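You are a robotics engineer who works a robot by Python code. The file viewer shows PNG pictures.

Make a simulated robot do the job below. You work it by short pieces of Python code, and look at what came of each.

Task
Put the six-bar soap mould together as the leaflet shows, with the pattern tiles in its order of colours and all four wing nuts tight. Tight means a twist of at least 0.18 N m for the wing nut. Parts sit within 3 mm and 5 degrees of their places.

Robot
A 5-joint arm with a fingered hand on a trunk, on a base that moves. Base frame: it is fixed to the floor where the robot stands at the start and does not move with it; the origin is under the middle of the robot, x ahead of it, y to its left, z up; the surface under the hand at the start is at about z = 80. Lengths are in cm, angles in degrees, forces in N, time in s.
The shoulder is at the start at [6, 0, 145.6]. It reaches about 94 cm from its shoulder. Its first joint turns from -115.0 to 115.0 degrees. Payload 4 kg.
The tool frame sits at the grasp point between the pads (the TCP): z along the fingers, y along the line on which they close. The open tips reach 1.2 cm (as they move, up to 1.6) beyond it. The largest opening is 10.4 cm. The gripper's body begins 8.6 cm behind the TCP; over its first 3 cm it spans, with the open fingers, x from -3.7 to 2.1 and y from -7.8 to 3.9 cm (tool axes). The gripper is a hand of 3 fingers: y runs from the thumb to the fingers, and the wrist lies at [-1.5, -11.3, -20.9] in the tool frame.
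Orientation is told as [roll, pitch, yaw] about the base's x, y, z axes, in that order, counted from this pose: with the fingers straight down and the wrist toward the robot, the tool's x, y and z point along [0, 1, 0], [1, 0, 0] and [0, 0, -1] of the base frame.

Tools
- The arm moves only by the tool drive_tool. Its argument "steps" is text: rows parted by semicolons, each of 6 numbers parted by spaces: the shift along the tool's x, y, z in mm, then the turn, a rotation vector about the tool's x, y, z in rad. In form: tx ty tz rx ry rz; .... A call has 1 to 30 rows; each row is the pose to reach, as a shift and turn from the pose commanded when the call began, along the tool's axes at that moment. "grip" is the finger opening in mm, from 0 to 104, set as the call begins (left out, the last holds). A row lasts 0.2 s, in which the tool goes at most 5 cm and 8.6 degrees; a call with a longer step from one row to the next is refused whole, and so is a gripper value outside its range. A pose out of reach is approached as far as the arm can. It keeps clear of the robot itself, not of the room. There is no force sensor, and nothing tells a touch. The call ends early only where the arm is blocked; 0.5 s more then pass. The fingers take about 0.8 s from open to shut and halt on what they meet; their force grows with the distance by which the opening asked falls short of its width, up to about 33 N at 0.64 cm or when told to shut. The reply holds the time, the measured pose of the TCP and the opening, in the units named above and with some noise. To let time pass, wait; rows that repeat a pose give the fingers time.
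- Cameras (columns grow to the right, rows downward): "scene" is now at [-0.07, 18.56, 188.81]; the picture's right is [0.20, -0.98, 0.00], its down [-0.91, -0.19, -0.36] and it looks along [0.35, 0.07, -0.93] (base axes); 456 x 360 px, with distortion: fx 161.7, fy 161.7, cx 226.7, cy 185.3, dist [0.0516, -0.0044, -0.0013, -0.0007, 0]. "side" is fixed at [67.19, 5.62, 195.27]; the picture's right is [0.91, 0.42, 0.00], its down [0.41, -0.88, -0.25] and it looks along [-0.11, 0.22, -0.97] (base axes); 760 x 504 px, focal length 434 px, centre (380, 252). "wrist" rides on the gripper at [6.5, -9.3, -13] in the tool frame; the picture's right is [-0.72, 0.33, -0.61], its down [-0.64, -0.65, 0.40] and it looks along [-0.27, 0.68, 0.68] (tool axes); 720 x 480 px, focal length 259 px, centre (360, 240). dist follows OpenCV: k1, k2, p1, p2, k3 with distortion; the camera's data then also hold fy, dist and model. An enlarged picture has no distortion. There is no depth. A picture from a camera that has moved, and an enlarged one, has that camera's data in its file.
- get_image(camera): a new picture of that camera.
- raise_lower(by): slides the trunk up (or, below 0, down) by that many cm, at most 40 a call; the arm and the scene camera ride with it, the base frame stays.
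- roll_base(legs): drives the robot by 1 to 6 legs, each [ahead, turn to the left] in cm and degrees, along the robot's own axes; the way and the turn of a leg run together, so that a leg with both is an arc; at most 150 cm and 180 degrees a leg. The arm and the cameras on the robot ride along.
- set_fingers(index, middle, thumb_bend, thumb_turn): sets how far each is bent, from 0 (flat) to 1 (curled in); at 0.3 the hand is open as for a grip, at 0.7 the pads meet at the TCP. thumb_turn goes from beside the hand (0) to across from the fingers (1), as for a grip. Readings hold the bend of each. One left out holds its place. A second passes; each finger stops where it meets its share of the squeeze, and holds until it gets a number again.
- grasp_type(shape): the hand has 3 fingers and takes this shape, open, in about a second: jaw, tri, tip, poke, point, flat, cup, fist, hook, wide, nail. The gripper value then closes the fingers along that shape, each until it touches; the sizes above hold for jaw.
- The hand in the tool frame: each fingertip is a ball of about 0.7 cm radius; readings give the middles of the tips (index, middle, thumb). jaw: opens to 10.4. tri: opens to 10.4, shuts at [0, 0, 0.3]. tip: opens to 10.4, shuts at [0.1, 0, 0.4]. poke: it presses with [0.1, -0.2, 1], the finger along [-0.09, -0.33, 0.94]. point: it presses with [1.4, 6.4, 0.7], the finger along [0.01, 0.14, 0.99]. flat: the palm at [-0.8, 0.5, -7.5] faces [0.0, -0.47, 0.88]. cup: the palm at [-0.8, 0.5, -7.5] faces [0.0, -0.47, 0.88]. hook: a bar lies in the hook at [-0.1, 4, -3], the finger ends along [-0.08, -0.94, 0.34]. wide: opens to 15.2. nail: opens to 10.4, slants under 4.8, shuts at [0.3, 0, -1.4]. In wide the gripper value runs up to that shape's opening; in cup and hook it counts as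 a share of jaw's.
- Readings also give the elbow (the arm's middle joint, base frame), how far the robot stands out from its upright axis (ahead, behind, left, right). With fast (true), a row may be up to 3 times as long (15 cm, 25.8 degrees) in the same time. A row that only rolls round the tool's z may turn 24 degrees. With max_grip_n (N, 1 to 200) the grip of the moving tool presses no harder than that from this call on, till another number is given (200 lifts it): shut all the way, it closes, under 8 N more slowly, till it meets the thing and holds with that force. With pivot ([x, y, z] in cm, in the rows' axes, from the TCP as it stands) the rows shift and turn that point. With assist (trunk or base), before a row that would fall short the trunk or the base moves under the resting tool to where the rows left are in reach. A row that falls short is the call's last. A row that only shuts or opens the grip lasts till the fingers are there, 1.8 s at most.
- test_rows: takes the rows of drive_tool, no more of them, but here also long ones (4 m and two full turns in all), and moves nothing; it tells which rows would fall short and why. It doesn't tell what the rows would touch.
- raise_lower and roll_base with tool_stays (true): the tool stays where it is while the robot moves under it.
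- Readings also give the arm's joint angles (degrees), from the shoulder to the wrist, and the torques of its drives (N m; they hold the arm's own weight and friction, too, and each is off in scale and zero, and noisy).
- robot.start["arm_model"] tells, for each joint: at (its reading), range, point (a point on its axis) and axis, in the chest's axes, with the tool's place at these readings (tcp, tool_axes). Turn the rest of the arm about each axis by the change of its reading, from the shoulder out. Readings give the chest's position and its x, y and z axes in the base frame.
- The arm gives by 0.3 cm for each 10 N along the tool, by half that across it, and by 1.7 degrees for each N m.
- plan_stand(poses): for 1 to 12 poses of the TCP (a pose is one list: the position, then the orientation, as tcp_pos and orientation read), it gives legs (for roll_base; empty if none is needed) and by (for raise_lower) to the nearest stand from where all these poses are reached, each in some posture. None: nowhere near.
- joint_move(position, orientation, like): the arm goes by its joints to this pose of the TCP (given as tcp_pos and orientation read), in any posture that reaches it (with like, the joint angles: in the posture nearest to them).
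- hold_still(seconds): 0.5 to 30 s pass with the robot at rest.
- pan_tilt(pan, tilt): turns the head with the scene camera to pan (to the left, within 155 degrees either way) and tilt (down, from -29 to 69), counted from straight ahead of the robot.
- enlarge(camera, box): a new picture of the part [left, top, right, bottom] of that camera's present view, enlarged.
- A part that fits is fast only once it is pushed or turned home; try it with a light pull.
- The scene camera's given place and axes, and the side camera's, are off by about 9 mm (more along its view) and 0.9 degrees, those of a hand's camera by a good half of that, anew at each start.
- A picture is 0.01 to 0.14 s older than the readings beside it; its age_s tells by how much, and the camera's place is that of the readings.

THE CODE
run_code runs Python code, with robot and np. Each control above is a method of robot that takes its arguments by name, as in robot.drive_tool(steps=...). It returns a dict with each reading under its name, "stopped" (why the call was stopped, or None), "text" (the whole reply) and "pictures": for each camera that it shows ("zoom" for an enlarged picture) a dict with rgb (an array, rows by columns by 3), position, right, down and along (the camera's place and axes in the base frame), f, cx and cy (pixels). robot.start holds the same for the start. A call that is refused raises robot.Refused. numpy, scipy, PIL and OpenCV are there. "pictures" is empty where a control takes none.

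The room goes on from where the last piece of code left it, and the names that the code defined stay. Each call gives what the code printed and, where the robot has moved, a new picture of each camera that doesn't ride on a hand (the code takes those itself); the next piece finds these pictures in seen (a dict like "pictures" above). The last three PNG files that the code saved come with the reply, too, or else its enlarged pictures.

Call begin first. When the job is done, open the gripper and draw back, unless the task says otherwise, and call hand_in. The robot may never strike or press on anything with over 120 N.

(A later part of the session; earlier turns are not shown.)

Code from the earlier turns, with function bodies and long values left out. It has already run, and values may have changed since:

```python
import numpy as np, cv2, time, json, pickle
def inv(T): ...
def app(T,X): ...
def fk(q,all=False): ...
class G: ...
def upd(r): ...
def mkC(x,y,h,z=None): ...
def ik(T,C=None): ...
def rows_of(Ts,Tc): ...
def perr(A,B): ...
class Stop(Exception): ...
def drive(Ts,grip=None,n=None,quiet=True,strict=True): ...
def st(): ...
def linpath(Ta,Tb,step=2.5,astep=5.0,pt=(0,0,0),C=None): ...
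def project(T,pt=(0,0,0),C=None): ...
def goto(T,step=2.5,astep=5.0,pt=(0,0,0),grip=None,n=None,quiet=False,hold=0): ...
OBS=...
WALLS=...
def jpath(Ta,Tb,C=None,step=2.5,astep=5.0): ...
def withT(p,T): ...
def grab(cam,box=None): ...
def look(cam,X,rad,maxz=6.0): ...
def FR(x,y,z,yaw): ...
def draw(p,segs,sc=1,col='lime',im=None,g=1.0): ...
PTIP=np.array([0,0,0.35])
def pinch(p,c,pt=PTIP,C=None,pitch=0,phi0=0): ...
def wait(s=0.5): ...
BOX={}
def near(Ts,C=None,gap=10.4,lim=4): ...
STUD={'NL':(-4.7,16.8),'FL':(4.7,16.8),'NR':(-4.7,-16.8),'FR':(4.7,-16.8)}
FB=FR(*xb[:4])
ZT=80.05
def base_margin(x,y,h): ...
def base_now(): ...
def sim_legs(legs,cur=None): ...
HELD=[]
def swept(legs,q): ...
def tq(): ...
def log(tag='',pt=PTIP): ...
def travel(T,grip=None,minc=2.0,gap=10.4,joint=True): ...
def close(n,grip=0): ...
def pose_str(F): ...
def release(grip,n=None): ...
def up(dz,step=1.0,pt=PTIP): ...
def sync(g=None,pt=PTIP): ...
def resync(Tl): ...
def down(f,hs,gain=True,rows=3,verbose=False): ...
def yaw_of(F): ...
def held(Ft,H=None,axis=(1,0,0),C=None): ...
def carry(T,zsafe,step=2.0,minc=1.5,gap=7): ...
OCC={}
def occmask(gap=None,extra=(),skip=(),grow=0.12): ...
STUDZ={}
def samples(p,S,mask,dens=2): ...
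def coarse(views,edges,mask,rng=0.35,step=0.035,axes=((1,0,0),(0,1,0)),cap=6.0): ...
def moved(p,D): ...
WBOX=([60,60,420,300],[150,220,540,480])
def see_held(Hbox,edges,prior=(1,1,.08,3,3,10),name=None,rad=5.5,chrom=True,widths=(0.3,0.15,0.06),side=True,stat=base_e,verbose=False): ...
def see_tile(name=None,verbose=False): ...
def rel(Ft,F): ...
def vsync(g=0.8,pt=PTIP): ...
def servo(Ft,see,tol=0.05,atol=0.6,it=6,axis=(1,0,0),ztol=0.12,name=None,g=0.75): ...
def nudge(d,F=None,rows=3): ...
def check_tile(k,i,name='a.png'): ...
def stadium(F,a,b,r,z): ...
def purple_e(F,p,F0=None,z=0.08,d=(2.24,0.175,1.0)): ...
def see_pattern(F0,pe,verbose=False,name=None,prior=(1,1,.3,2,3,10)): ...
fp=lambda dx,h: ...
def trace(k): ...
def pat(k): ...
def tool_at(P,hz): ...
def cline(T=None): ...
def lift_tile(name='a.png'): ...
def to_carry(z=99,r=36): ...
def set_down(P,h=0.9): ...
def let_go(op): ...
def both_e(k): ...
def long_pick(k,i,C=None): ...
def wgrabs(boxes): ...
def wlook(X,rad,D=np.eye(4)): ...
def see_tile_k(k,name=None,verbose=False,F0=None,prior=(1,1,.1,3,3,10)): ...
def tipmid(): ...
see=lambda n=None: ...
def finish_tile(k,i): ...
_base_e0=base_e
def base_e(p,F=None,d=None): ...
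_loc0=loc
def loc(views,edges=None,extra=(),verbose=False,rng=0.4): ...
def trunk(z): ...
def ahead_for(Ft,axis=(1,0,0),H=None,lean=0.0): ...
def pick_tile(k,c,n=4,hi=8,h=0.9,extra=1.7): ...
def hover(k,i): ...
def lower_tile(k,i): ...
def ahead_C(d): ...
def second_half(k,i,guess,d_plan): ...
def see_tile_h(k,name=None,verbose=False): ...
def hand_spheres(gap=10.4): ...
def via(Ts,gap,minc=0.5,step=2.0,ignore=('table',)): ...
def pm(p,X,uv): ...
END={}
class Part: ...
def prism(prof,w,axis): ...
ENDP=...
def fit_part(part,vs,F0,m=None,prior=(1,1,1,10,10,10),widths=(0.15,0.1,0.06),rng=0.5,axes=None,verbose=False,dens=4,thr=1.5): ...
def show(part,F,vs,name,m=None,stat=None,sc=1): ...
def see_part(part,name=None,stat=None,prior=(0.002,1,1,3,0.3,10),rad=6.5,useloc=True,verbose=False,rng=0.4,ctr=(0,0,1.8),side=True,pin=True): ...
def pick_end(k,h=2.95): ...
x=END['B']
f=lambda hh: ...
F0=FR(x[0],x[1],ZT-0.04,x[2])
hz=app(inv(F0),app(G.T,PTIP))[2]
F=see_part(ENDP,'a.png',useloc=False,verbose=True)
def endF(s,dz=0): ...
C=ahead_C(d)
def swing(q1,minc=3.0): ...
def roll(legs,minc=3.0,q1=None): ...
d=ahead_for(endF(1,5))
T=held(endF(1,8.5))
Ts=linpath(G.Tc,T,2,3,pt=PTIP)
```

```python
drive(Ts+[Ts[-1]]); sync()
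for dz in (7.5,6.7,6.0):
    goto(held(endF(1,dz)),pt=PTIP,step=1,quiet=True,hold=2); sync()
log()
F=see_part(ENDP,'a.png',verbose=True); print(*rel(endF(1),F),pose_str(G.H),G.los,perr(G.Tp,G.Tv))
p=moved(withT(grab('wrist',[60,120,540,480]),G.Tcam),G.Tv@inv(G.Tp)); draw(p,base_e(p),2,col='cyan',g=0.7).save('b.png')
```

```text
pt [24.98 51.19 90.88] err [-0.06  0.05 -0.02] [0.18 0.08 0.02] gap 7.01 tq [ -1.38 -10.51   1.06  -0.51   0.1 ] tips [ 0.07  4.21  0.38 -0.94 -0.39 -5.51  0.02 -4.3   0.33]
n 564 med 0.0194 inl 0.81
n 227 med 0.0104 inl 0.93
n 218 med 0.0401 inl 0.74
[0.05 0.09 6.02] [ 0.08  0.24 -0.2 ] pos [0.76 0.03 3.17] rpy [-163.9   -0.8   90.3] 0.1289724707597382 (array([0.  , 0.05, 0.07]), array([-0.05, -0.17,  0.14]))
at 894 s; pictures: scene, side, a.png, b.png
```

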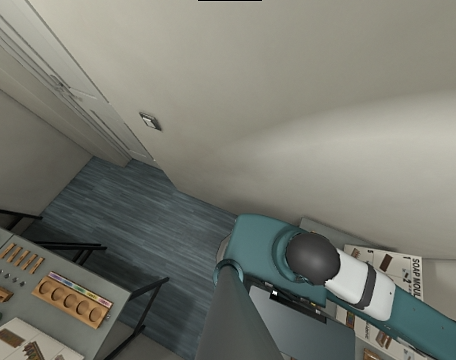

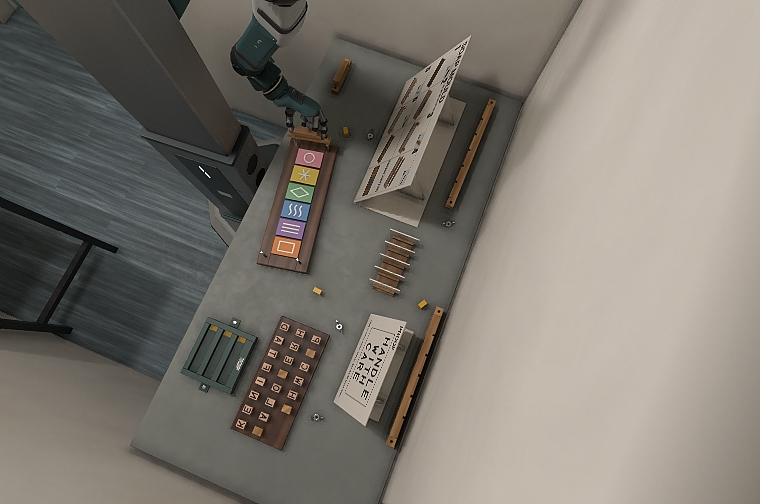

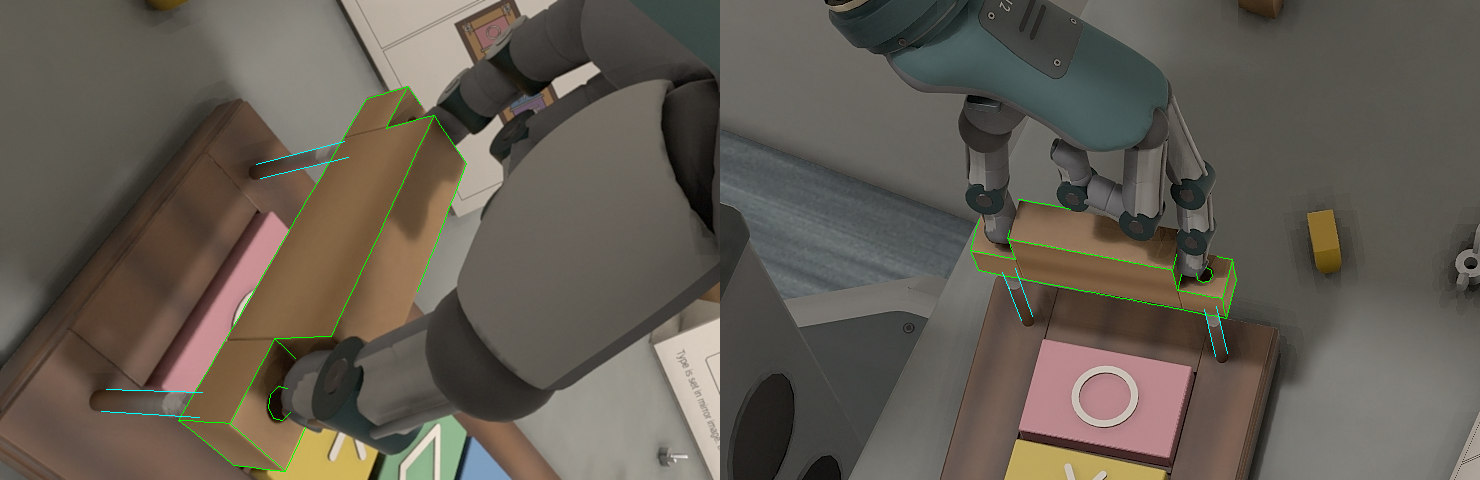

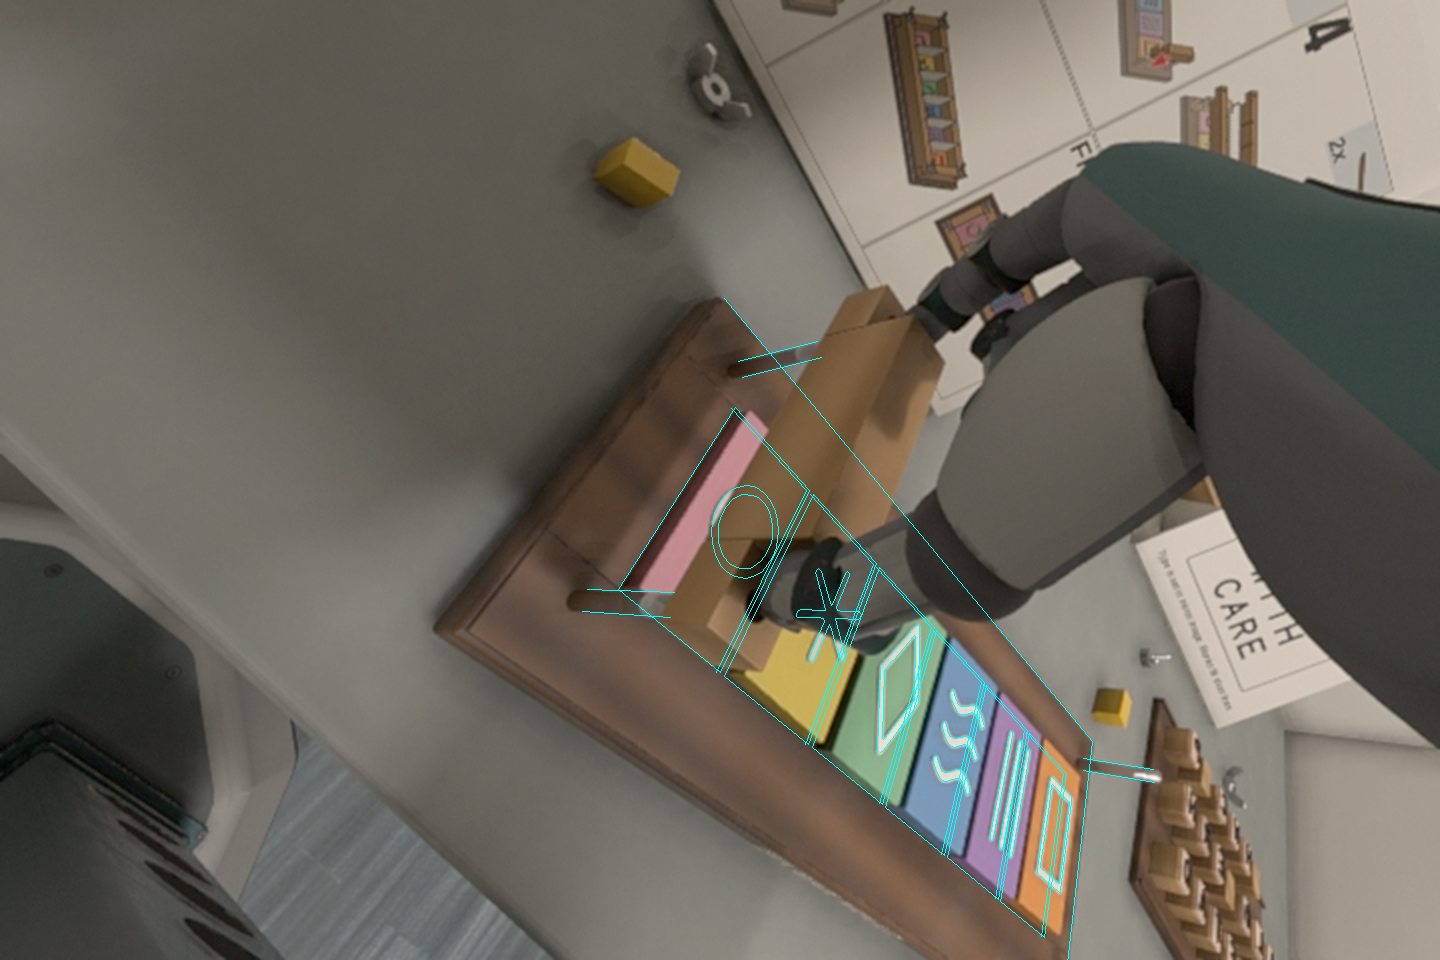

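```python
import inspect
names=['solve','tiltR','pinch','held','ahead_for','ahead_C','mkC','ik','project','linpath','jpath','drive','goto','travel','via','carry','to_carry','tool_at','set_down','down','up','nudge','close','release','let_go','pivot','wait','sync','vsync','servo','log','st','tq','tipmid','trunk','swing','roll','base_now','near','grab','look','wgrabs','wlook','loc','base_e','occmask','ortho','grid','gam','save','draw','edgefit','coarse','fit6','cyl_edges','circ','rect','tri','onz','proj','rel','pose_str','FR','dT','Part','prism','fit_part','show','see_part','pick_end','endF']
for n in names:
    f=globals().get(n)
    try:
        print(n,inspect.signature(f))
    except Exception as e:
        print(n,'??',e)
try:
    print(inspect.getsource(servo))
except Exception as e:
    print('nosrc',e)
st()
```

```text
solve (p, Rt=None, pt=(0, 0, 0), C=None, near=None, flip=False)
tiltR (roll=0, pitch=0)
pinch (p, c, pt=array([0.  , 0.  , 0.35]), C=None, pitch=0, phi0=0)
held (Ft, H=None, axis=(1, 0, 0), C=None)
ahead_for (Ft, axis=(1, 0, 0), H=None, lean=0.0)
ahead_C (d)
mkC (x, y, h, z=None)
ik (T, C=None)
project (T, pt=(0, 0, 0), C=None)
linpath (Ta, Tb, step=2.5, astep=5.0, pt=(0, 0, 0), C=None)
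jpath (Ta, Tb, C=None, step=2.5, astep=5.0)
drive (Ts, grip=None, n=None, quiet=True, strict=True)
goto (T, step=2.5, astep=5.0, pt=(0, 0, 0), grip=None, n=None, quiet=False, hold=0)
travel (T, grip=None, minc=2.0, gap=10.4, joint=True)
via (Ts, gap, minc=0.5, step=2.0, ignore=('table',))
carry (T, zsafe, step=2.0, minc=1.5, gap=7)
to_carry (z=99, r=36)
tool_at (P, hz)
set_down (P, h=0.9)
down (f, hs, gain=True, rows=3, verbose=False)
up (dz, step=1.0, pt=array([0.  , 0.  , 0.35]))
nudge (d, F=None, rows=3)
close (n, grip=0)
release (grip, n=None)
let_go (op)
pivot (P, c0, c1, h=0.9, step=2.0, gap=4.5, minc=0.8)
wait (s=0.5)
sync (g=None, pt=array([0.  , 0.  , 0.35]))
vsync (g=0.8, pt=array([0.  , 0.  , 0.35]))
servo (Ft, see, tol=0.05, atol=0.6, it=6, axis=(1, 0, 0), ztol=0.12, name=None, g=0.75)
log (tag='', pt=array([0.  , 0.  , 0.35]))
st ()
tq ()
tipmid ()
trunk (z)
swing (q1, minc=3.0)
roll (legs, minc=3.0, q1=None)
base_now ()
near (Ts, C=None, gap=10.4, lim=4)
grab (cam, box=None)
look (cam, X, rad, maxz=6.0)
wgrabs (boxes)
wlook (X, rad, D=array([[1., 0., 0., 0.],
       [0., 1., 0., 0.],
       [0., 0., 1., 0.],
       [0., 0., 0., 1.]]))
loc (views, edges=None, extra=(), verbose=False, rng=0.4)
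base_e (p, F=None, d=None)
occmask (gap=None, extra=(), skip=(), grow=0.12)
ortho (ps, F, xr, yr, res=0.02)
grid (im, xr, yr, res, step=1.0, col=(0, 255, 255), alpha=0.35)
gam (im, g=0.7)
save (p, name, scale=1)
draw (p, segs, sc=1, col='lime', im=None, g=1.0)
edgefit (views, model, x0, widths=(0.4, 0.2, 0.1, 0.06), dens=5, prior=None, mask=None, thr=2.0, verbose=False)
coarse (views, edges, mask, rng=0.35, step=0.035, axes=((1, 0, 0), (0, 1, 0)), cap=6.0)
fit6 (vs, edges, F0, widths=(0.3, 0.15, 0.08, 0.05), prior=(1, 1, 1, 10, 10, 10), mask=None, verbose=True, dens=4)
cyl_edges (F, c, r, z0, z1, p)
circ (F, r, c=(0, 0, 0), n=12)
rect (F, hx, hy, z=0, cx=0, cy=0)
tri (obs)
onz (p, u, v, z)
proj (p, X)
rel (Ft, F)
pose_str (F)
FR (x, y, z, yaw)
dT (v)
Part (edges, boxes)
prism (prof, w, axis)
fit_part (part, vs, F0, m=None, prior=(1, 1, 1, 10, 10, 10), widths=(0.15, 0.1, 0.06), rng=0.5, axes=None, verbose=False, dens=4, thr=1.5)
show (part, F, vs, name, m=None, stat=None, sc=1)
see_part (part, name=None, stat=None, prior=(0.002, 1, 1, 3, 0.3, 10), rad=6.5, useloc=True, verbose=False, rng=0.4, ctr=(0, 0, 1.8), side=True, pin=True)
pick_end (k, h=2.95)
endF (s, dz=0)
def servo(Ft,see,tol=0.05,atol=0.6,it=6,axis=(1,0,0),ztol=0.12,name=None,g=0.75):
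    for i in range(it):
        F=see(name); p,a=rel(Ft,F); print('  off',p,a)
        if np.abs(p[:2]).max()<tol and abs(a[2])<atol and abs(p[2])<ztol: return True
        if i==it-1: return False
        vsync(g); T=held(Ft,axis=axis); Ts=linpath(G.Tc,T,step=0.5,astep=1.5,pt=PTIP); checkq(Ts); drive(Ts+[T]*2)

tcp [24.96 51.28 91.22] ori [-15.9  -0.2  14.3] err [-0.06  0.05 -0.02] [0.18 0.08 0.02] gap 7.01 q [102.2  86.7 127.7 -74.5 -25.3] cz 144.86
at 894 s; pictures: none, as the robot has not moved
```

```python
ok=servo(endF(1,5.35),lambda n=None: see_part(ENDP,n),name='a.png',it=4)
print(ok, tq()); st()
```

```text
off [0.06 0.1  0.66] [ 0.2  -0.2   0.09]
  off [-0.02  0.08  0.05] [ 0.18 -0.07  0.  ]
  off [ 0.02 -0.02  0.02] [ 0.19 -0.13 -0.02]
True [ -1.31 -10.16   1.14  -0.57   0.15]
tcp [24.95 51.24 90.56] ori [-16.   -0.3  14.2] err [ 0.   -0.01 -0.11] [ 0.11  0.05 -0.04] gap 7.01 q [102.4  87.8 126.6 -74.5 -25.4] cz 144.86
at 895 s; pictures: scene, side, a.png
```

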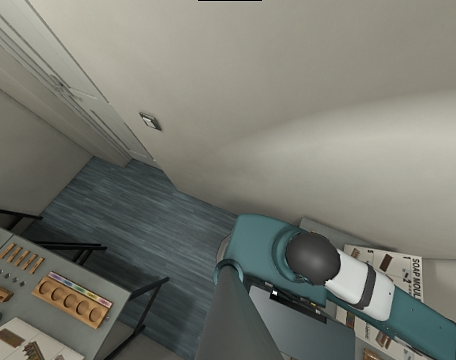

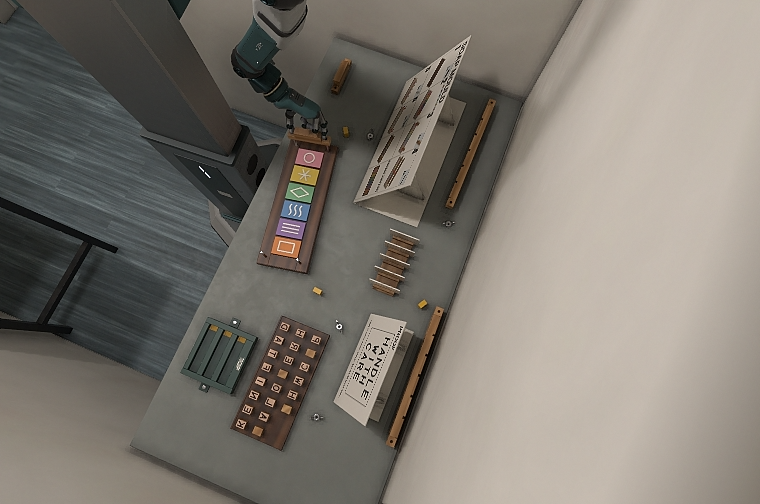

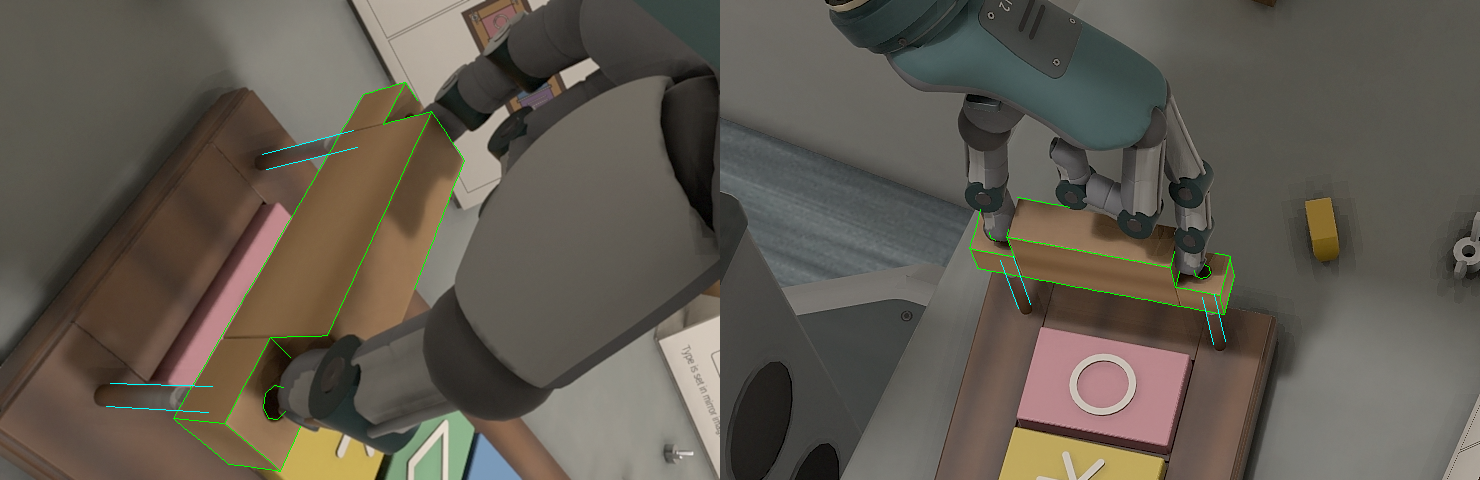

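```python
def lower_by(dzs,lim=0.35,rows=2):
    t0=np.array(tq())
    for dz in dzs:
        T=G.Tc.copy(); T[2,3]-=dz; drive([project(T,PTIP)]*rows); t=np.array(tq())
        print(' dz',dz,'z',round(G.T[2,3],2),'cmd',round(G.Tc[2,3],2),'tq',np.round(t-t0,2),'gap',G.r['finger_gap'])
        if (t-t0)[3]>lim: print('contact'); return False
    return True
lower_by([0.25,0.2,0.2,0.2,0.2])
F=see_part(ENDP,'a.png'); print(rel(endF(1),F),pose_str(G.H))
```

```text
dz 0.25 z 90.41 cmd 90.42 tq [-0.11 -0.02 -0.15  0.05 -0.03] gap 7.01
 dz 0.2 z 90.07 cmd 90.22 tq [-0.12  0.03  0.44  0.16  0.03] gap 7.01
 dz 0.2 z 89.99 cmd 90.02 tq [ 0.11 -1.02  0.46  0.03 -0.07] gap 7.01
 dz 0.2 z 89.77 cmd 89.82 tq [ 0.35 -0.01 -0.04  0.13 -0.07] gap 7.01
 dz 0.2 z 89.56 cmd 89.62 tq [ 0.23 -0.06  0.26  0.02 -0.06] gap 7.01
(array([ 0.  , -0.07,  4.24]), array([ 0.16, -0.22,  0.03])) pos [0.78 0.05 3.17] rpy [-163.7   -0.2   90.1]
at 898 s; pictures: scene, side, a.png
```

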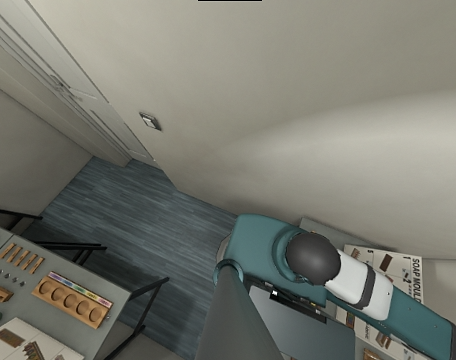

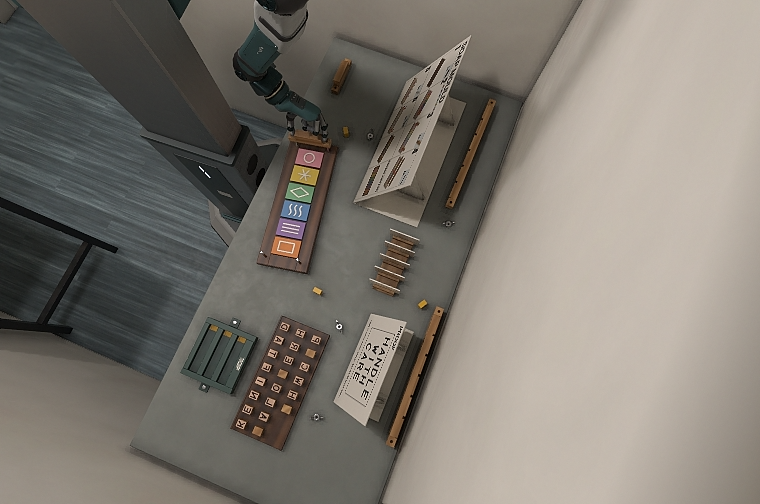

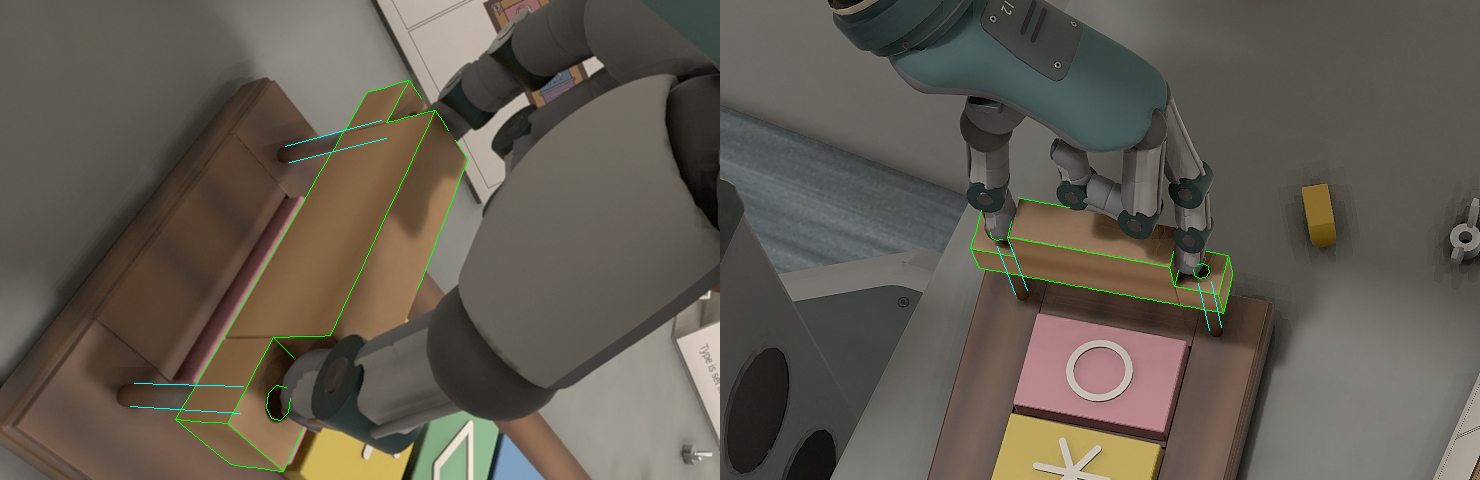

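```python
nudge([0,0.04,0],rows=1)
lower_by([0.3,0.3,0.3,0.25])
F=see_part(ENDP,'a.png'); print(rel(endF(1),F),pose_str(G.H))
```

```text
dz 0.3 z 89.33 cmd 89.32 tq [ 0.25  0.24 -0.5  -0.03  0.05] gap 7.01
 dz 0.3 z 88.95 cmd 89.02 tq [0.63 0.29 0.09 0.08 0.  ] gap 7.01
 dz 0.3 z 88.68 cmd 88.72 tq [-0.45  0.41  0.    0.    0.05] gap 7.01
 dz 0.25 z 88.54 cmd 88.47 tq [ 0.4   0.71  0.02 -0.03 -0.02] gap 7.01
(array([-0.05, -0.06,  3.18]), array([ 0.98, -0.21, -0.06])) pos [0.84 0.01 3.13] rpy [-162.8   -0.2   90.2]
at 901 s; pictures: scene, side, a.png
```

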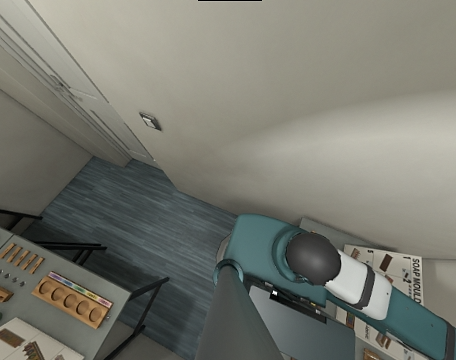

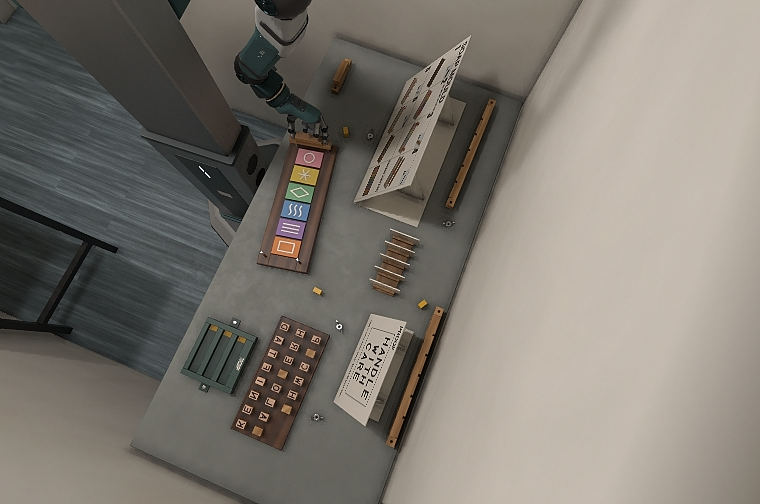

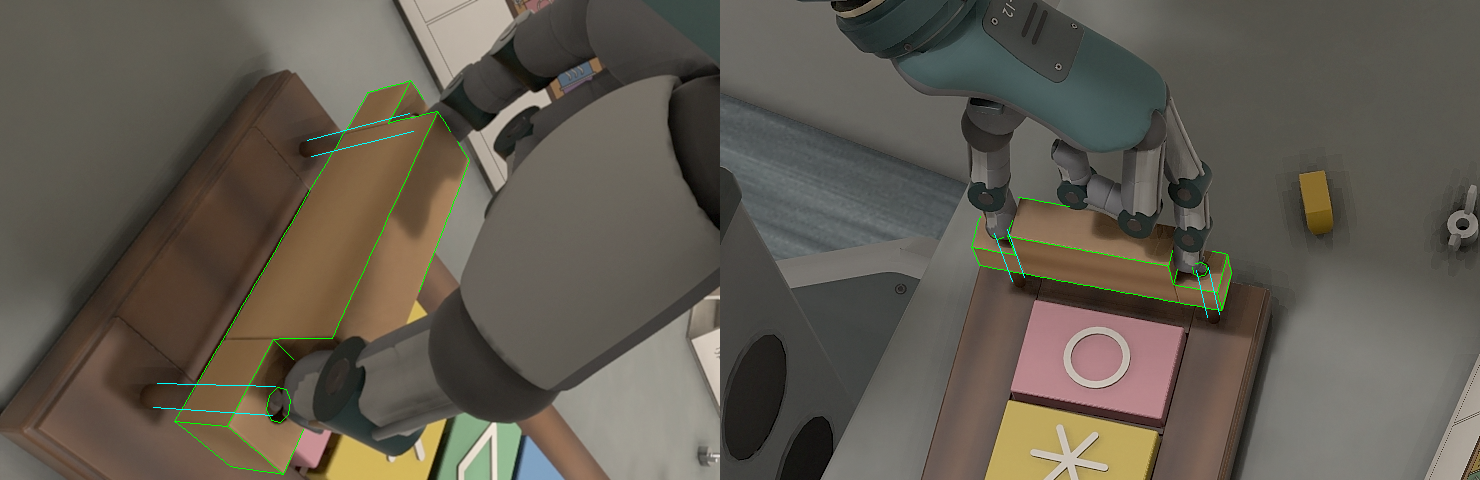

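```python
drive([G.Tc]*2,n=1.5); release(84); HELD[:]=[]
print(G.r['fingertips'],tq())
up(2.5)
def see_static(part,Fs,name=None,prior=(1,1,1,3,3,10),rad=6.5,ctr=(0,0,1.8),rng=0.3,useloc=True,verbose=False,widths=(0.2,0.12,0.07)):
    vs=wgrabs(WBOX); D=loc(vs,extra=part.occ(Fs),verbose=verbose) if useloc else np.eye(4); G.Tv=D@G.Tp
    X=app(Fs,ctr); ws=[wlook(X,rad,D),look('side',X,rad)]; m=occmask()
    F=fit_part(part,ws,Fs,m,prior=prior,rng=rng,verbose=verbose,widths=widths); G.ws=ws
    if name: show(part,F,ws,name,m)
    return F
F=see_static(ENDP,endF(1),'a.png',verbose=True); print(rel(endF(1),F))
```

```text
[[-0.02, 4.88, 0.4], [-0.91, -0.38, -4.76], [0.03, -4.98, 0.29]] [ -1.53 -10.03   1.29  -0.4    0.07]
n 592 med 0.0174 inl 0.79
n 560 med 0.009 inl 0.92
(array([-0.01,  0.04,  0.02]), array([-0.06, -0.12,  0.05]))
at 904 s; pictures: scene, side, a.png
```

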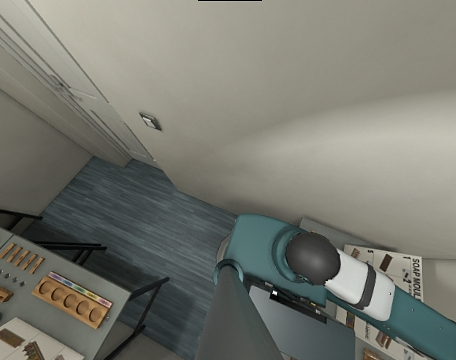

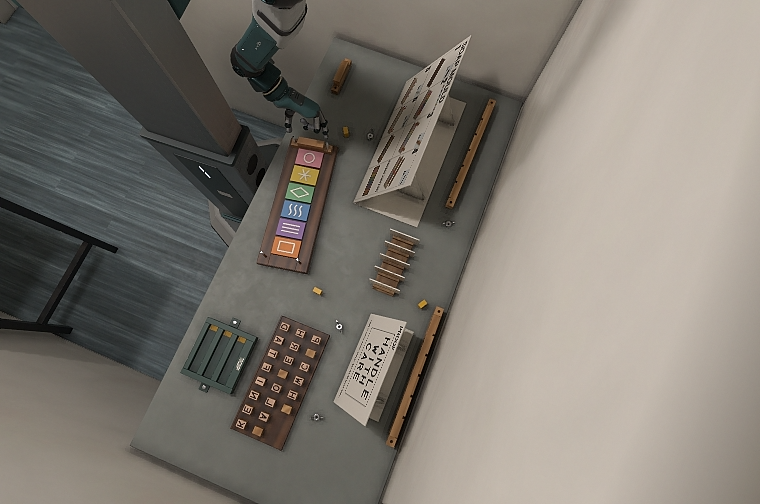

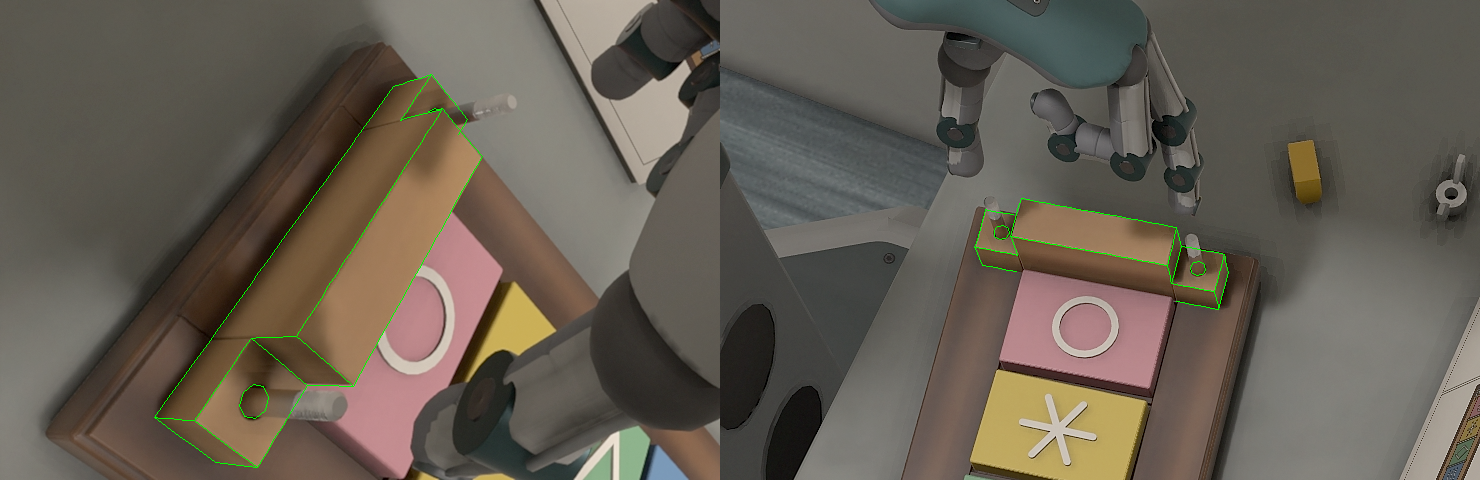

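```python
FENDL=F.copy()
print('BOX',{k:v for k,v in BOX.items()})
print('OBS',{k:(np.round(v,1).tolist() if not isinstance(v,(list,tuple)) else v) for k,v in OBS.items()})
print('WALLS',WALLS)
print('OCC',OCC if not isinstance(OCC,dict) else {k:(type(v),) for k,v in OCC.items()})
print('STUDZ',STUDZ,'STUD',STUD,'WBOX',WBOX)
print('occ',ENDP.occ(endF(1)))
print([a for a in dir(ENDP) if not a.startswith('__')], ENDP.boxes, len(ENDP.edges), ENDP.edges[:2])
import dis
print(base_now(), G.r.keys())
```

```text
BOX {'base': (array([[ 0.97, -0.24,  0.  , 29.05],
       [ 0.24,  0.97,  0.  , 34.89],
       [ 0.  ,  0.  ,  1.  , 82.06],
       [ 0.  ,  0.  ,  0.  ,  1.  ]]), [-6.85, -18.9, -2], [6.85, 18.9, 0]), 'studNL': (array([[ 0.97, -0.24,  0.  , 29.05],
       [ 0.24,  0.97,  0.  , 34.89],
       [ 0.  ,  0.  ,  1.  , 82.06],
       [ 0.  ,  0.  ,  0.  ,  1.  ]]), [np.float64(-5.025254648077375), np.float64(16.437306332027383), 0], [np.float64(-4.425254648077376), np.float64(17.037306332027384), 5.3]), 'studFL': (array([[ 0.97, -0.24,  0.  , 29.05],
       [ 0.24,  0.97,  0.  , 34.89],
       [ 0.  ,  0.  ,  1.  , 82.06],
       [ 0.  ,  0.  ,  0.  ,  1.  ]]), [np.float64(4.469527485337081), np.float64(16.437407270041458), 0], [np.float64(5.069527485337081), np.float64(17.03740727004146), 5.3]), 'studNR': (array([[ 0.97, -0.24,  0.  , 29.05],
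       [ 0.24,  0.97,  0.  , 34.89],
       [ 0.  ,  0.  ,  1.  , 82.06],
       [ 0.  ,  0.  ,  0.  ,  1.  ]]), [np.float64(-5.029380820005248), np.float64(-17.040493212392303), 0], [np.float64(-4.429380820005249), np.float64(-16.4404932123923), 5.3]), 'studFR': (array([[ 0.97, -0.24,  0.  , 29.05],
       [ 0.24,  0.97,  0.  , 34.89],
       [ 0.  ,  0.  ,  1.  , 82.06],
       [ 0.  ,  0.  ,  0.  ,  1.  ]]), [np.float64(4.453296867000187), np.float64(-17.035019160379864), 0], [np.float64(5.053296867000187), np.float64(-16.435019160379863), 5.3]), 'rack': (array([[ 1.  , -0.07,  0.  , 60.35],
       [ 0.07,  1.  ,  0.  , 31.  ],
       [ 0.  ,  0.  ,  1.  , 80.05],
       [ 0.  ,  0.  ,  0.  ,  1.  ]]), [-4.3, -9, 0], [4.3, 9, 6.5]), 'type': (array([[  1.  ,  -0.06,   0.  ,  47.5 ],
       [  0.06,   1.  ,   0.  , -10.  ],
       [  0.  ,   0.  ,   1.  ,  80.05],
       [  0.  ,   0.  ,   0.  ,   1.  ]]), [-7, -16, 0], [7, 16, 1.2]), 'chase': (array([[  1.  ,  -0.06,   0.  ,  30.  ],
       [  0.06,   1.  ,   0.  , -11.  ],
       [  0.  ,   0.  ,   1.  ,  80.05],
       [  0.  ,   0.  ,   0.  ,   1.  ]]), [-7.2, -8.6, 0], [7.2, 8.6, 3]), 'y1': (array([[ 1.  ,  0.  ,  0.  , 30.95],
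       [ 0.  ,  1.  ,  0.  , 60.55],
       [ 0.  ,  0.  ,  1.  , 80.05],
       [ 0.  ,  0.  ,  0.  ,  1.  ]]), [-1.2, -1.2, 0], [1.2, 1.2, 1.8]), 'y2': (array([[ 1.  ,  0.  ,  0.  , 45.3 ],
       [ 0.  ,  1.  ,  0.  , 15.25],
       [ 0.  ,  0.  ,  1.  , 80.05],
       [ 0.  ,  0.  ,  0.  ,  1.  ]]), [-1.2, -0.7, 0], [1.2, 0.7, 1.8]), 'y3': (array([[ 0.91,  0.42,  0.  , 71.6 ],
       [-0.42,  0.91, -0.  , 24.  ],
       [-0.  ,  0.  ,  1.  , 80.05],
       [ 0.  ,  0.  ,  0.  ,  1.  ]]), [-0.7, -1.2, 0], [0.7, 1.2, 1.8]), 'nut1': (array([[-0.17, -0.98,  0.  , 37.8 ],
       [ 0.98, -0.17,  0.  , 62.7 ],
       [ 0.  ,  0.  ,  1.  , 80.05],
       [ 0.  ,  0.  ,  0.  ,  1.  ]]), [-1.8, -0.3, 0], [1.8, 0.3, 1.7]), 'nut2': (array([[ 0.87, -0.5 ,  0.  , 69.3 ],
       [ 0.5 ,  0.87,  0.  , 47.8 ],
       [ 0.  ,  0.  ,  1.  , 80.05],
       [ 0.  ,  0.  ,  0.  ,  1.  ]]), [-1.8, -0.3, 0], [1.8, 0.3, 1.7]), 'nut3': (array([[ 0.77,  0.64,  0.  , 54.42],
       [-0.64,  0.77, -0.  ,  9.35],
       [-0.  ,  0.  ,  1.  , 80.05],
       [ 0.  ,  0.  ,  0.  ,  1.  ]]), [-1.8, -0.3, 0], [1.8, 0.3, 1.7]), 'nut4': (array([[  0.89,  -0.45,   0.  ,  59.6 ],
       [  0.45,   0.89,   0.  , -13.  ],
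       [  0.  ,   0.  ,   1.  ,  80.05],
       [  0.  ,   0.  ,   0.  ,   1.  ]]), [-1.8, -0.3, 0], [1.8, 0.3, 1.7]), 'chasepin': (array([[ 1.  , -0.06,  0.  , 29.5 ],
       [ 0.06,  1.  ,  0.  , -1.3 ],
       [ 0.  ,  0.  ,  1.  , 80.05],
       [ 0.  ,  0.  ,  0.  ,  1.  ]]), [-1.2, -1.2, 0], [1.2, 1.2, 5]), 'letters': (array([[  1.  ,  -0.06,   0.  ,  47.5 ],
       [  0.06,   1.  ,   0.  , -10.  ],
       [  0.  ,   0.  ,   1.  ,  80.05],
       [  0.  ,   0.  ,   0.  ,   1.  ]]), [-5.7, -15, 0], [5.7, 14.6, 3.8]), 'hub1': (array([[ 1.  ,  0.  ,  0.  , 37.8 ],
       [ 0.  ,  1.  ,  0.  , 62.7 ],
       [ 0.  ,  0.  ,  1.  , 80.05],
       [ 0.  ,  0.  ,  0.  ,  1.  ]]), [-0.8, -0.8, 0], [0.8, 0.8, 0.9]), 'hub2': (array([[ 1.  ,  0.  ,  0.  , 69.3 ],
       [ 0.  ,  1.  ,  0.  , 47.8 ],
       [ 0.  ,  0.  ,  1.  , 80.05],
       [ 0.  ,  0.  ,  0.  ,  1.  ]]), [-0.8, -0.8, 0], [0.8, 0.8, 0.9]), 'hub3': (array([[ 1.  ,  0.  ,  0.  , 54.42],
       [ 0.  ,  1.  ,  0.  ,  9.35],
       [ 0.  ,  0.  ,  1.  , 80.05],
       [ 0.  ,  0.  ,  0.  ,  1.  ]]), [-0.8, -0.8, 0], [0.8, 0.8, 0.9]), 'hub4': (array([[  1.  ,   0.  ,   0.  ,  59.6 ],
       [  0.  ,   1.  ,   0.  , -13.  ],
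       [  0.  ,   0.  ,   1.  ,  80.05],
       [  0.  ,   0.  ,   0.  ,   1.  ]]), [-0.8, -0.8, 0], [0.8, 0.8, 0.9]), 'tiles': (array([[ 0.97, -0.24,  0.  , 29.05],
       [ 0.24,  0.97,  0.  , 34.89],
       [ 0.  ,  0.  ,  1.  , 82.06],
       [ 0.  ,  0.  ,  0.  ,  1.  ]]), [-3.7, -15.8, 0], [3.7, 15.8, 1.05]), 'endA': (array([[-0.08, -1.  ,  0.  , 21.48],
       [ 1.  , -0.08,  0.  , 76.5 ],
       [ 0.  ,  0.  ,  1.  , 80.05],
       [ 0.  ,  0.  ,  0.  ,  1.  ]]), [-5.8, -1, 0], [5.8, 1, 3.6])}
OBS {'leaf': ([42.3, 42.0, 80], [39.8, 84.2, 80], [57.9, 43.0, 106.6]), 'proof': ([59.8, 16.3, 80.5], [61.2, -7.7, 80.5], [69.1, 16.8, 96.1])}
WALLS {'back': ([78.85, 26, 0], [-0.998, -0.0634, 0]), 'left': ([12.5, 89.3, 0], [0.059, -0.9982, 0]), 'right': ([20, -37.8, 0], [-0.059, 0.9982, 0])}
OCC {'purple': (<class 'tuple'>,), 'blue': (<class 'tuple'>,), 'green': (<class 'tuple'>,), 'pink': (<class 'tuple'>,), 'yellow': (<class 'tuple'>,), 'orange': (<class 'tuple'>,)}
STUDZ {} STUD {'NL': (np.float64(-4.725254648077375), np.float64(16.737306332027384)), 'FL': (np.float64(4.769527485337081), np.float64(16.73740727004146)), 'NR': (np.float64(-4.7293808200052485), np.float64(-16.740493212392302)), 'FR': (np.float64(4.753296867000187), np.float64(-16.735019160379863))} WBOX ([60, 60, 420, 300], [150, 220, 540, 480])
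occ [(array([[ 0.97, -0.24,  0.  , 25.03],
       [ 0.24,  0.97,  0.  , 51.14],
       [ 0.  ,  0.  ,  1.  , 82.06],
       [ 0.  ,  0.  ,  0.  ,  1.  ]]), array([-5.79, -0.99,  0.  ]), array([5.79, 0.99, 1.79])), (array([[ 0.97, -0.24,  0.  , 25.03],
       [ 0.24,  0.97,  0.  , 51.14],
       [ 0.  ,  0.  ,  1.  , 82.06],
       [ 0.  ,  0.  ,  0.  ,  1.  ]]), array([-3.72, -0.99,  0.  ]), array([3.72, 0.99, 3.58]))]
Traceback (most recent call last):
  File "code98", line 8, in <module>
    print([a for a in dir(ENDP) if not a.startswith('__')], ENDP.boxes, len(ENDP.edges), ENDP.edges[:2])
                                                            ^^^^^^^^^^
AttributeError: 'Part' object has no attribute 'boxes'
at 904 s; pictures: none, as the robot has not moved
```

```python
print({k:(type(v),np.shape(v) if not isinstance(v,list) else len(v)) for k,v in vars(ENDP).items()},[a for a in dir(ENDP) if not a.startswith('__')])
for k,v in vars(ENDP).items(): print(k,v[:2])
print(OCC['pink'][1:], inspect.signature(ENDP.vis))
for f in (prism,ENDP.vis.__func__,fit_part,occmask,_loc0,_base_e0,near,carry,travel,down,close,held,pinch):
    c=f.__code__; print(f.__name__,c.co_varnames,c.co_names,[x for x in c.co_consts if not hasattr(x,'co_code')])
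print(base_now(), list(G.r.keys()))
```

```text
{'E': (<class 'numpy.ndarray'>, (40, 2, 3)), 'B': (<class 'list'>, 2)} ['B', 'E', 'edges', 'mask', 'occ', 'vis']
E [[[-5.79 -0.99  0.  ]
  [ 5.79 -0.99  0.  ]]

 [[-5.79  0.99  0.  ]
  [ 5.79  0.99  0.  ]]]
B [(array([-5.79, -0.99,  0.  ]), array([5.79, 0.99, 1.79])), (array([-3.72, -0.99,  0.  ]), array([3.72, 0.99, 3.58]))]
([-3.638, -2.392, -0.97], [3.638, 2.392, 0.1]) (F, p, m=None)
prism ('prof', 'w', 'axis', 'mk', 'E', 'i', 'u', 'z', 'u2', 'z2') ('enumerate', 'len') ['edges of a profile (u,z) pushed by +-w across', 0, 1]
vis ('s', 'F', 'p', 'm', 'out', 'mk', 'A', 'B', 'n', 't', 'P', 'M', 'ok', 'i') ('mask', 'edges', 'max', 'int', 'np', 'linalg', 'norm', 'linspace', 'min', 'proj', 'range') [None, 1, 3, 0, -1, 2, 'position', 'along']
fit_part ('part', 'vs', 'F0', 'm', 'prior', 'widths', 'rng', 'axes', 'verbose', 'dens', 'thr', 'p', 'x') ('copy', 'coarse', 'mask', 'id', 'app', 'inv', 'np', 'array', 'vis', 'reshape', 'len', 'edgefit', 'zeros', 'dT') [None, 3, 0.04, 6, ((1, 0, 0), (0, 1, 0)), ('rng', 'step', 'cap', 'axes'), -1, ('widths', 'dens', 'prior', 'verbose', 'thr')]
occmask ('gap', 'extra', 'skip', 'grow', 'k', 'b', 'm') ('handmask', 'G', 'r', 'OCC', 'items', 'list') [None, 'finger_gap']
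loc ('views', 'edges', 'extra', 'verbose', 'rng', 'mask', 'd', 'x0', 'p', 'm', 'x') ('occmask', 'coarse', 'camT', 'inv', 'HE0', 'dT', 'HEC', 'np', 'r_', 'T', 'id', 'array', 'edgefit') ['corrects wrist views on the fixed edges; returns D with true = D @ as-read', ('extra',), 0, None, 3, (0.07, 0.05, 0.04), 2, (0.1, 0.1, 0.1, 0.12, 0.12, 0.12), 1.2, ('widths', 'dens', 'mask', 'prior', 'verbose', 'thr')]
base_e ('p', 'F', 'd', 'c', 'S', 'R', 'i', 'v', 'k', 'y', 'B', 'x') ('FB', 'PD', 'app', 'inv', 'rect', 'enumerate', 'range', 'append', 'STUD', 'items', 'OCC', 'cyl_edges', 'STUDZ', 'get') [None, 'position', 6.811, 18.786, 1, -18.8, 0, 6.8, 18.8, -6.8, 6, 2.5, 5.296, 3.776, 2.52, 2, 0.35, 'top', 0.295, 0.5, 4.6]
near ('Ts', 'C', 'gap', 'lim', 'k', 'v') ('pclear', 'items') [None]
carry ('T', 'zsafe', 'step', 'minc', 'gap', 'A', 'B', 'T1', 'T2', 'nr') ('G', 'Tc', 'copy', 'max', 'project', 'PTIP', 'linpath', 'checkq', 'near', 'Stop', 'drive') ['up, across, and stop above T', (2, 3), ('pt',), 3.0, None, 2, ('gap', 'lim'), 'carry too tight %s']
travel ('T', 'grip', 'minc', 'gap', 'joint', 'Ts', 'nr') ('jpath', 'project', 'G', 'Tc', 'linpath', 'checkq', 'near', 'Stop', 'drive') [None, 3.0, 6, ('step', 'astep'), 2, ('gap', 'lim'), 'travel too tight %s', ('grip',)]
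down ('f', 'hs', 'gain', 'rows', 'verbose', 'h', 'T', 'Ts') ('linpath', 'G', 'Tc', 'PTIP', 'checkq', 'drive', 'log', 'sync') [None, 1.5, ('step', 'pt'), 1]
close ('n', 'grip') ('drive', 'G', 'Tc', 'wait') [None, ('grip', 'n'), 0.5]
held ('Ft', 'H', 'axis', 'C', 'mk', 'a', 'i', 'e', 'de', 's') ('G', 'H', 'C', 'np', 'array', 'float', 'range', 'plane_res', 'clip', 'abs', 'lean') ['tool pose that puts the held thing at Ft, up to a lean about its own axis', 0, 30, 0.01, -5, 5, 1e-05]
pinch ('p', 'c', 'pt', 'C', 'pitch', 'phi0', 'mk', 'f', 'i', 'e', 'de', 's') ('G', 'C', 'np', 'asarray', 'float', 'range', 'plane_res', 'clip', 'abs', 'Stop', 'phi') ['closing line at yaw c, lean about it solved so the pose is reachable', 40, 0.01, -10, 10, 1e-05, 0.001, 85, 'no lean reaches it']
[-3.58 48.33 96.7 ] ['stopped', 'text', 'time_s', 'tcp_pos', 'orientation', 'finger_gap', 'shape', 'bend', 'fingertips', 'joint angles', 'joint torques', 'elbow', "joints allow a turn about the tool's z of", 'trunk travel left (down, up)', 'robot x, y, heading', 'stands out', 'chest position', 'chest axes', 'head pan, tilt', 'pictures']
at 904 s; pictures: none, as the robot has not moved
```

```python
for i,b in enumerate(ENDP.occ(FENDL)): OCC['endL%d'%i]=b
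BOX['endL']=(FENDL,[-5.8,-1,0],[5.8,1,3.6]); STUDZ['NL']=2.1; STUDZ['FL']=2.1
x=END['A']; bA=BOX.pop('endA')
for (bx,by,h,z) in [(1.7,0,95,128),(1.2,5,95,132),(1.0,8,95,134),(0.5,12,95,136),(0.3,15,96.7,136),(1.5,5,96.7,132)]:
    C=mkC(bx,by,h,z); out=[]
    for hh in (11,2.8):
        try:
            T=pinch([x[0],x[1],ZT+hh],x[2],C=C); out.append((np.round(ik(T,C)),round(G.phi,1),near([T],C=C,gap=9,lim=5)))
        except Exception as e: out.append(repr(e))
    print((bx,by,h,z),base_margin(bx,by,h)); print('   ',out)
BOX['endA']=bA
```

```text
(1.7, 0, 95, 128) {'right': np.float64(4.299179164920865), 'left': np.float64(53.800820835079136), 'table': np.float64(1.9498229650134373), 't2': np.float64(26.700000000000003), 'leg': np.float64(4.559793619129671)}
    [(array([ 21.,  73.,  62.,   5., -26.]), np.float64(-16.5), {}), (array([ 21.,  86.,  51.,   3., -26.]), np.float64(-16.5), {'table': 2.0})]
(1.2, 5, 95, 132) {'right': np.float64(9.320031491327669), 'left': np.float64(48.779968508672326), 'table': np.float64(2.152411011095511), 't2': np.float64(26.200723468461362), 'leg': np.float64(9.175686219175496)}
    [(array([ 22.,  72.,  74.,  -6., -28.]), np.float64(-17.8), {}), (array([ 22.,  85.,  63.,  -8., -28.]), np.float64(-17.8), {'table': 2.0})]
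(1.0, 8, 95, 134) {'right': np.float64(12.326612249814161), 'left': np.float64(45.77338775018585), 'table': np.float64(2.1741398559523812), 't2': np.float64(26.087760468549675), 'leg': np.float64(11.94279240934879)}
    [(array([ 23.,  72.,  80., -13., -29.]), np.float64(-18.6), {}), (array([ 23.,  85.,  69., -14., -29.]), np.float64(-18.6), {'table': 2.0})]
(0.5, 12, 95, 136) {'right': np.float64(16.349224748297203), 'left': np.float64(41.750775251702805), 'table': np.float64(2.4360342756104156), 't2': np.float64(25.93173661379116), 'leg': np.float64(15.772578781742489)}
    [(array([ 25.,  71.,  88., -20., -31.]), np.float64(-19.9), {}), (array([ 25.,  85.,  76., -22., -31.]), np.float64(-19.9), {'table': 2.0})]
(0.3, 15, 96.7, 136) {'right': np.float64(19.35580550678369), 'left': np.float64(38.74419449321631), 'table': np.float64(1.8820373845027198), 't2': np.float64(26.159311450497903), 'leg': np.float64(18.595107327700767)}
    [(array([ 27.,  70.,  94., -25., -33.]), np.float64(-21.1), {}), (array([ 27.,  83.,  83., -27., -33.]), np.float64(-21.1), {'table': 2.0})]
(1.5, 5, 96.7, 132) {'right': np.float64(9.30223957925488), 'left': np.float64(48.79776042074512), 'table': np.float64(1.2772133267538166), 't2': np.float64(26.500719995852847), 'leg': np.float64(9.037447152106395)}
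    [(array([ 24.,  72.,  74.,  -6., -28.]), np.float64(-17.7), {}), (array([ 24.,  85.,  63.,  -8., -28.]), np.float64(-17.7), {'table': 2.0})]
at 904 s; pictures: none, as the robot has not moved
```

```python
up(4,2); to_carry(); st()
roll([[-21,-2.5]]); print(base_margin(*base_now()))
```

```text
tcp [31.58 50.72 99.24] ori [-16.3  -0.2  14.6] err [-0.02  0.16 -0.1 ] [-0.2   0.07  0.33] gap 8.19 q [102.1  68.1 132.8 -60.9 -25.6] cz 144.86
legs [[-21.0, -2.5]] margins {'right': 31.9, 'left': 5.2, 'table': 3.7, 't2': 27.6, 'leg': 6.7} q1 102 arm {}
base [-1.43 27.99 93.5 ]
{'right': np.float64(32.425540897799806), 'left': np.float64(25.67445910220019), 'table': np.float64(3.9326115518924727), 't2': np.float64(27.96099592720551), 'leg': np.float64(25.06308203342737)}
at 910 s; pictures: scene, side
```

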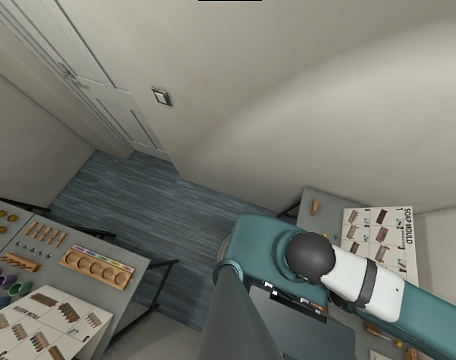

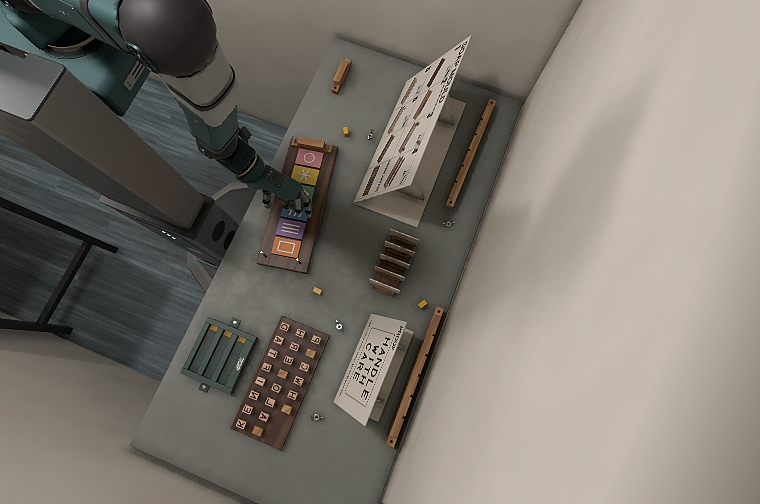

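```python
roll([[-21,0]])
swing(30); up(8,2); trunk(134); st()
x=END['A']; f=lambda hh: pinch([x[0],x[1],ZT+hh],x[2])
travel(f(11),grip=90,gap=9); sync(); st(); print(G.phi)
F0=FR(x[0],x[1],ZT-0.04,x[2])
F=see_static(ENDP,F0,'a.png',prior=(1,1,0.002,0.05,0.05,10),useloc=False,verbose=True); print(pose_str(F),rel(F0,F))
```

```text
legs [[-21, 0]] margins {'right': 11.4, 'left': 25.7, 'table': 3.9, 't2': 24.9, 'leg': 11.6} q1 102 arm {}
base [-0.21  7.08 93.6 ]
tcp [15.69 45.01 96.36] ori [-16.3  -0.2  83.7] err [0. 0. 0.] [0. 0. 0.] gap 8.19 q [ 30.3  51.9 142.5 -54.6 -25.8] cz 134.04
tcp [21.24 76.4  91.15] ori [-18.8   0.3  94.6] err [-0.06 -0.05 -0.12] [-0.16  0.14 -0.1 ] gap 8.86 q [ 22.4  73.4  76.2 -10.2 -29.7] cz 134.04
-19.10197261904733
n 612 med 0.0209 inl 0.86
pos [21.45 76.54 80.  ] rpy [-0.1 -0.1 94.8] (array([ 0.04,  0.03, -0.01]), array([-0.06, -0.11, -0.03]))
at 925 s; pictures: scene, side, a.png
```

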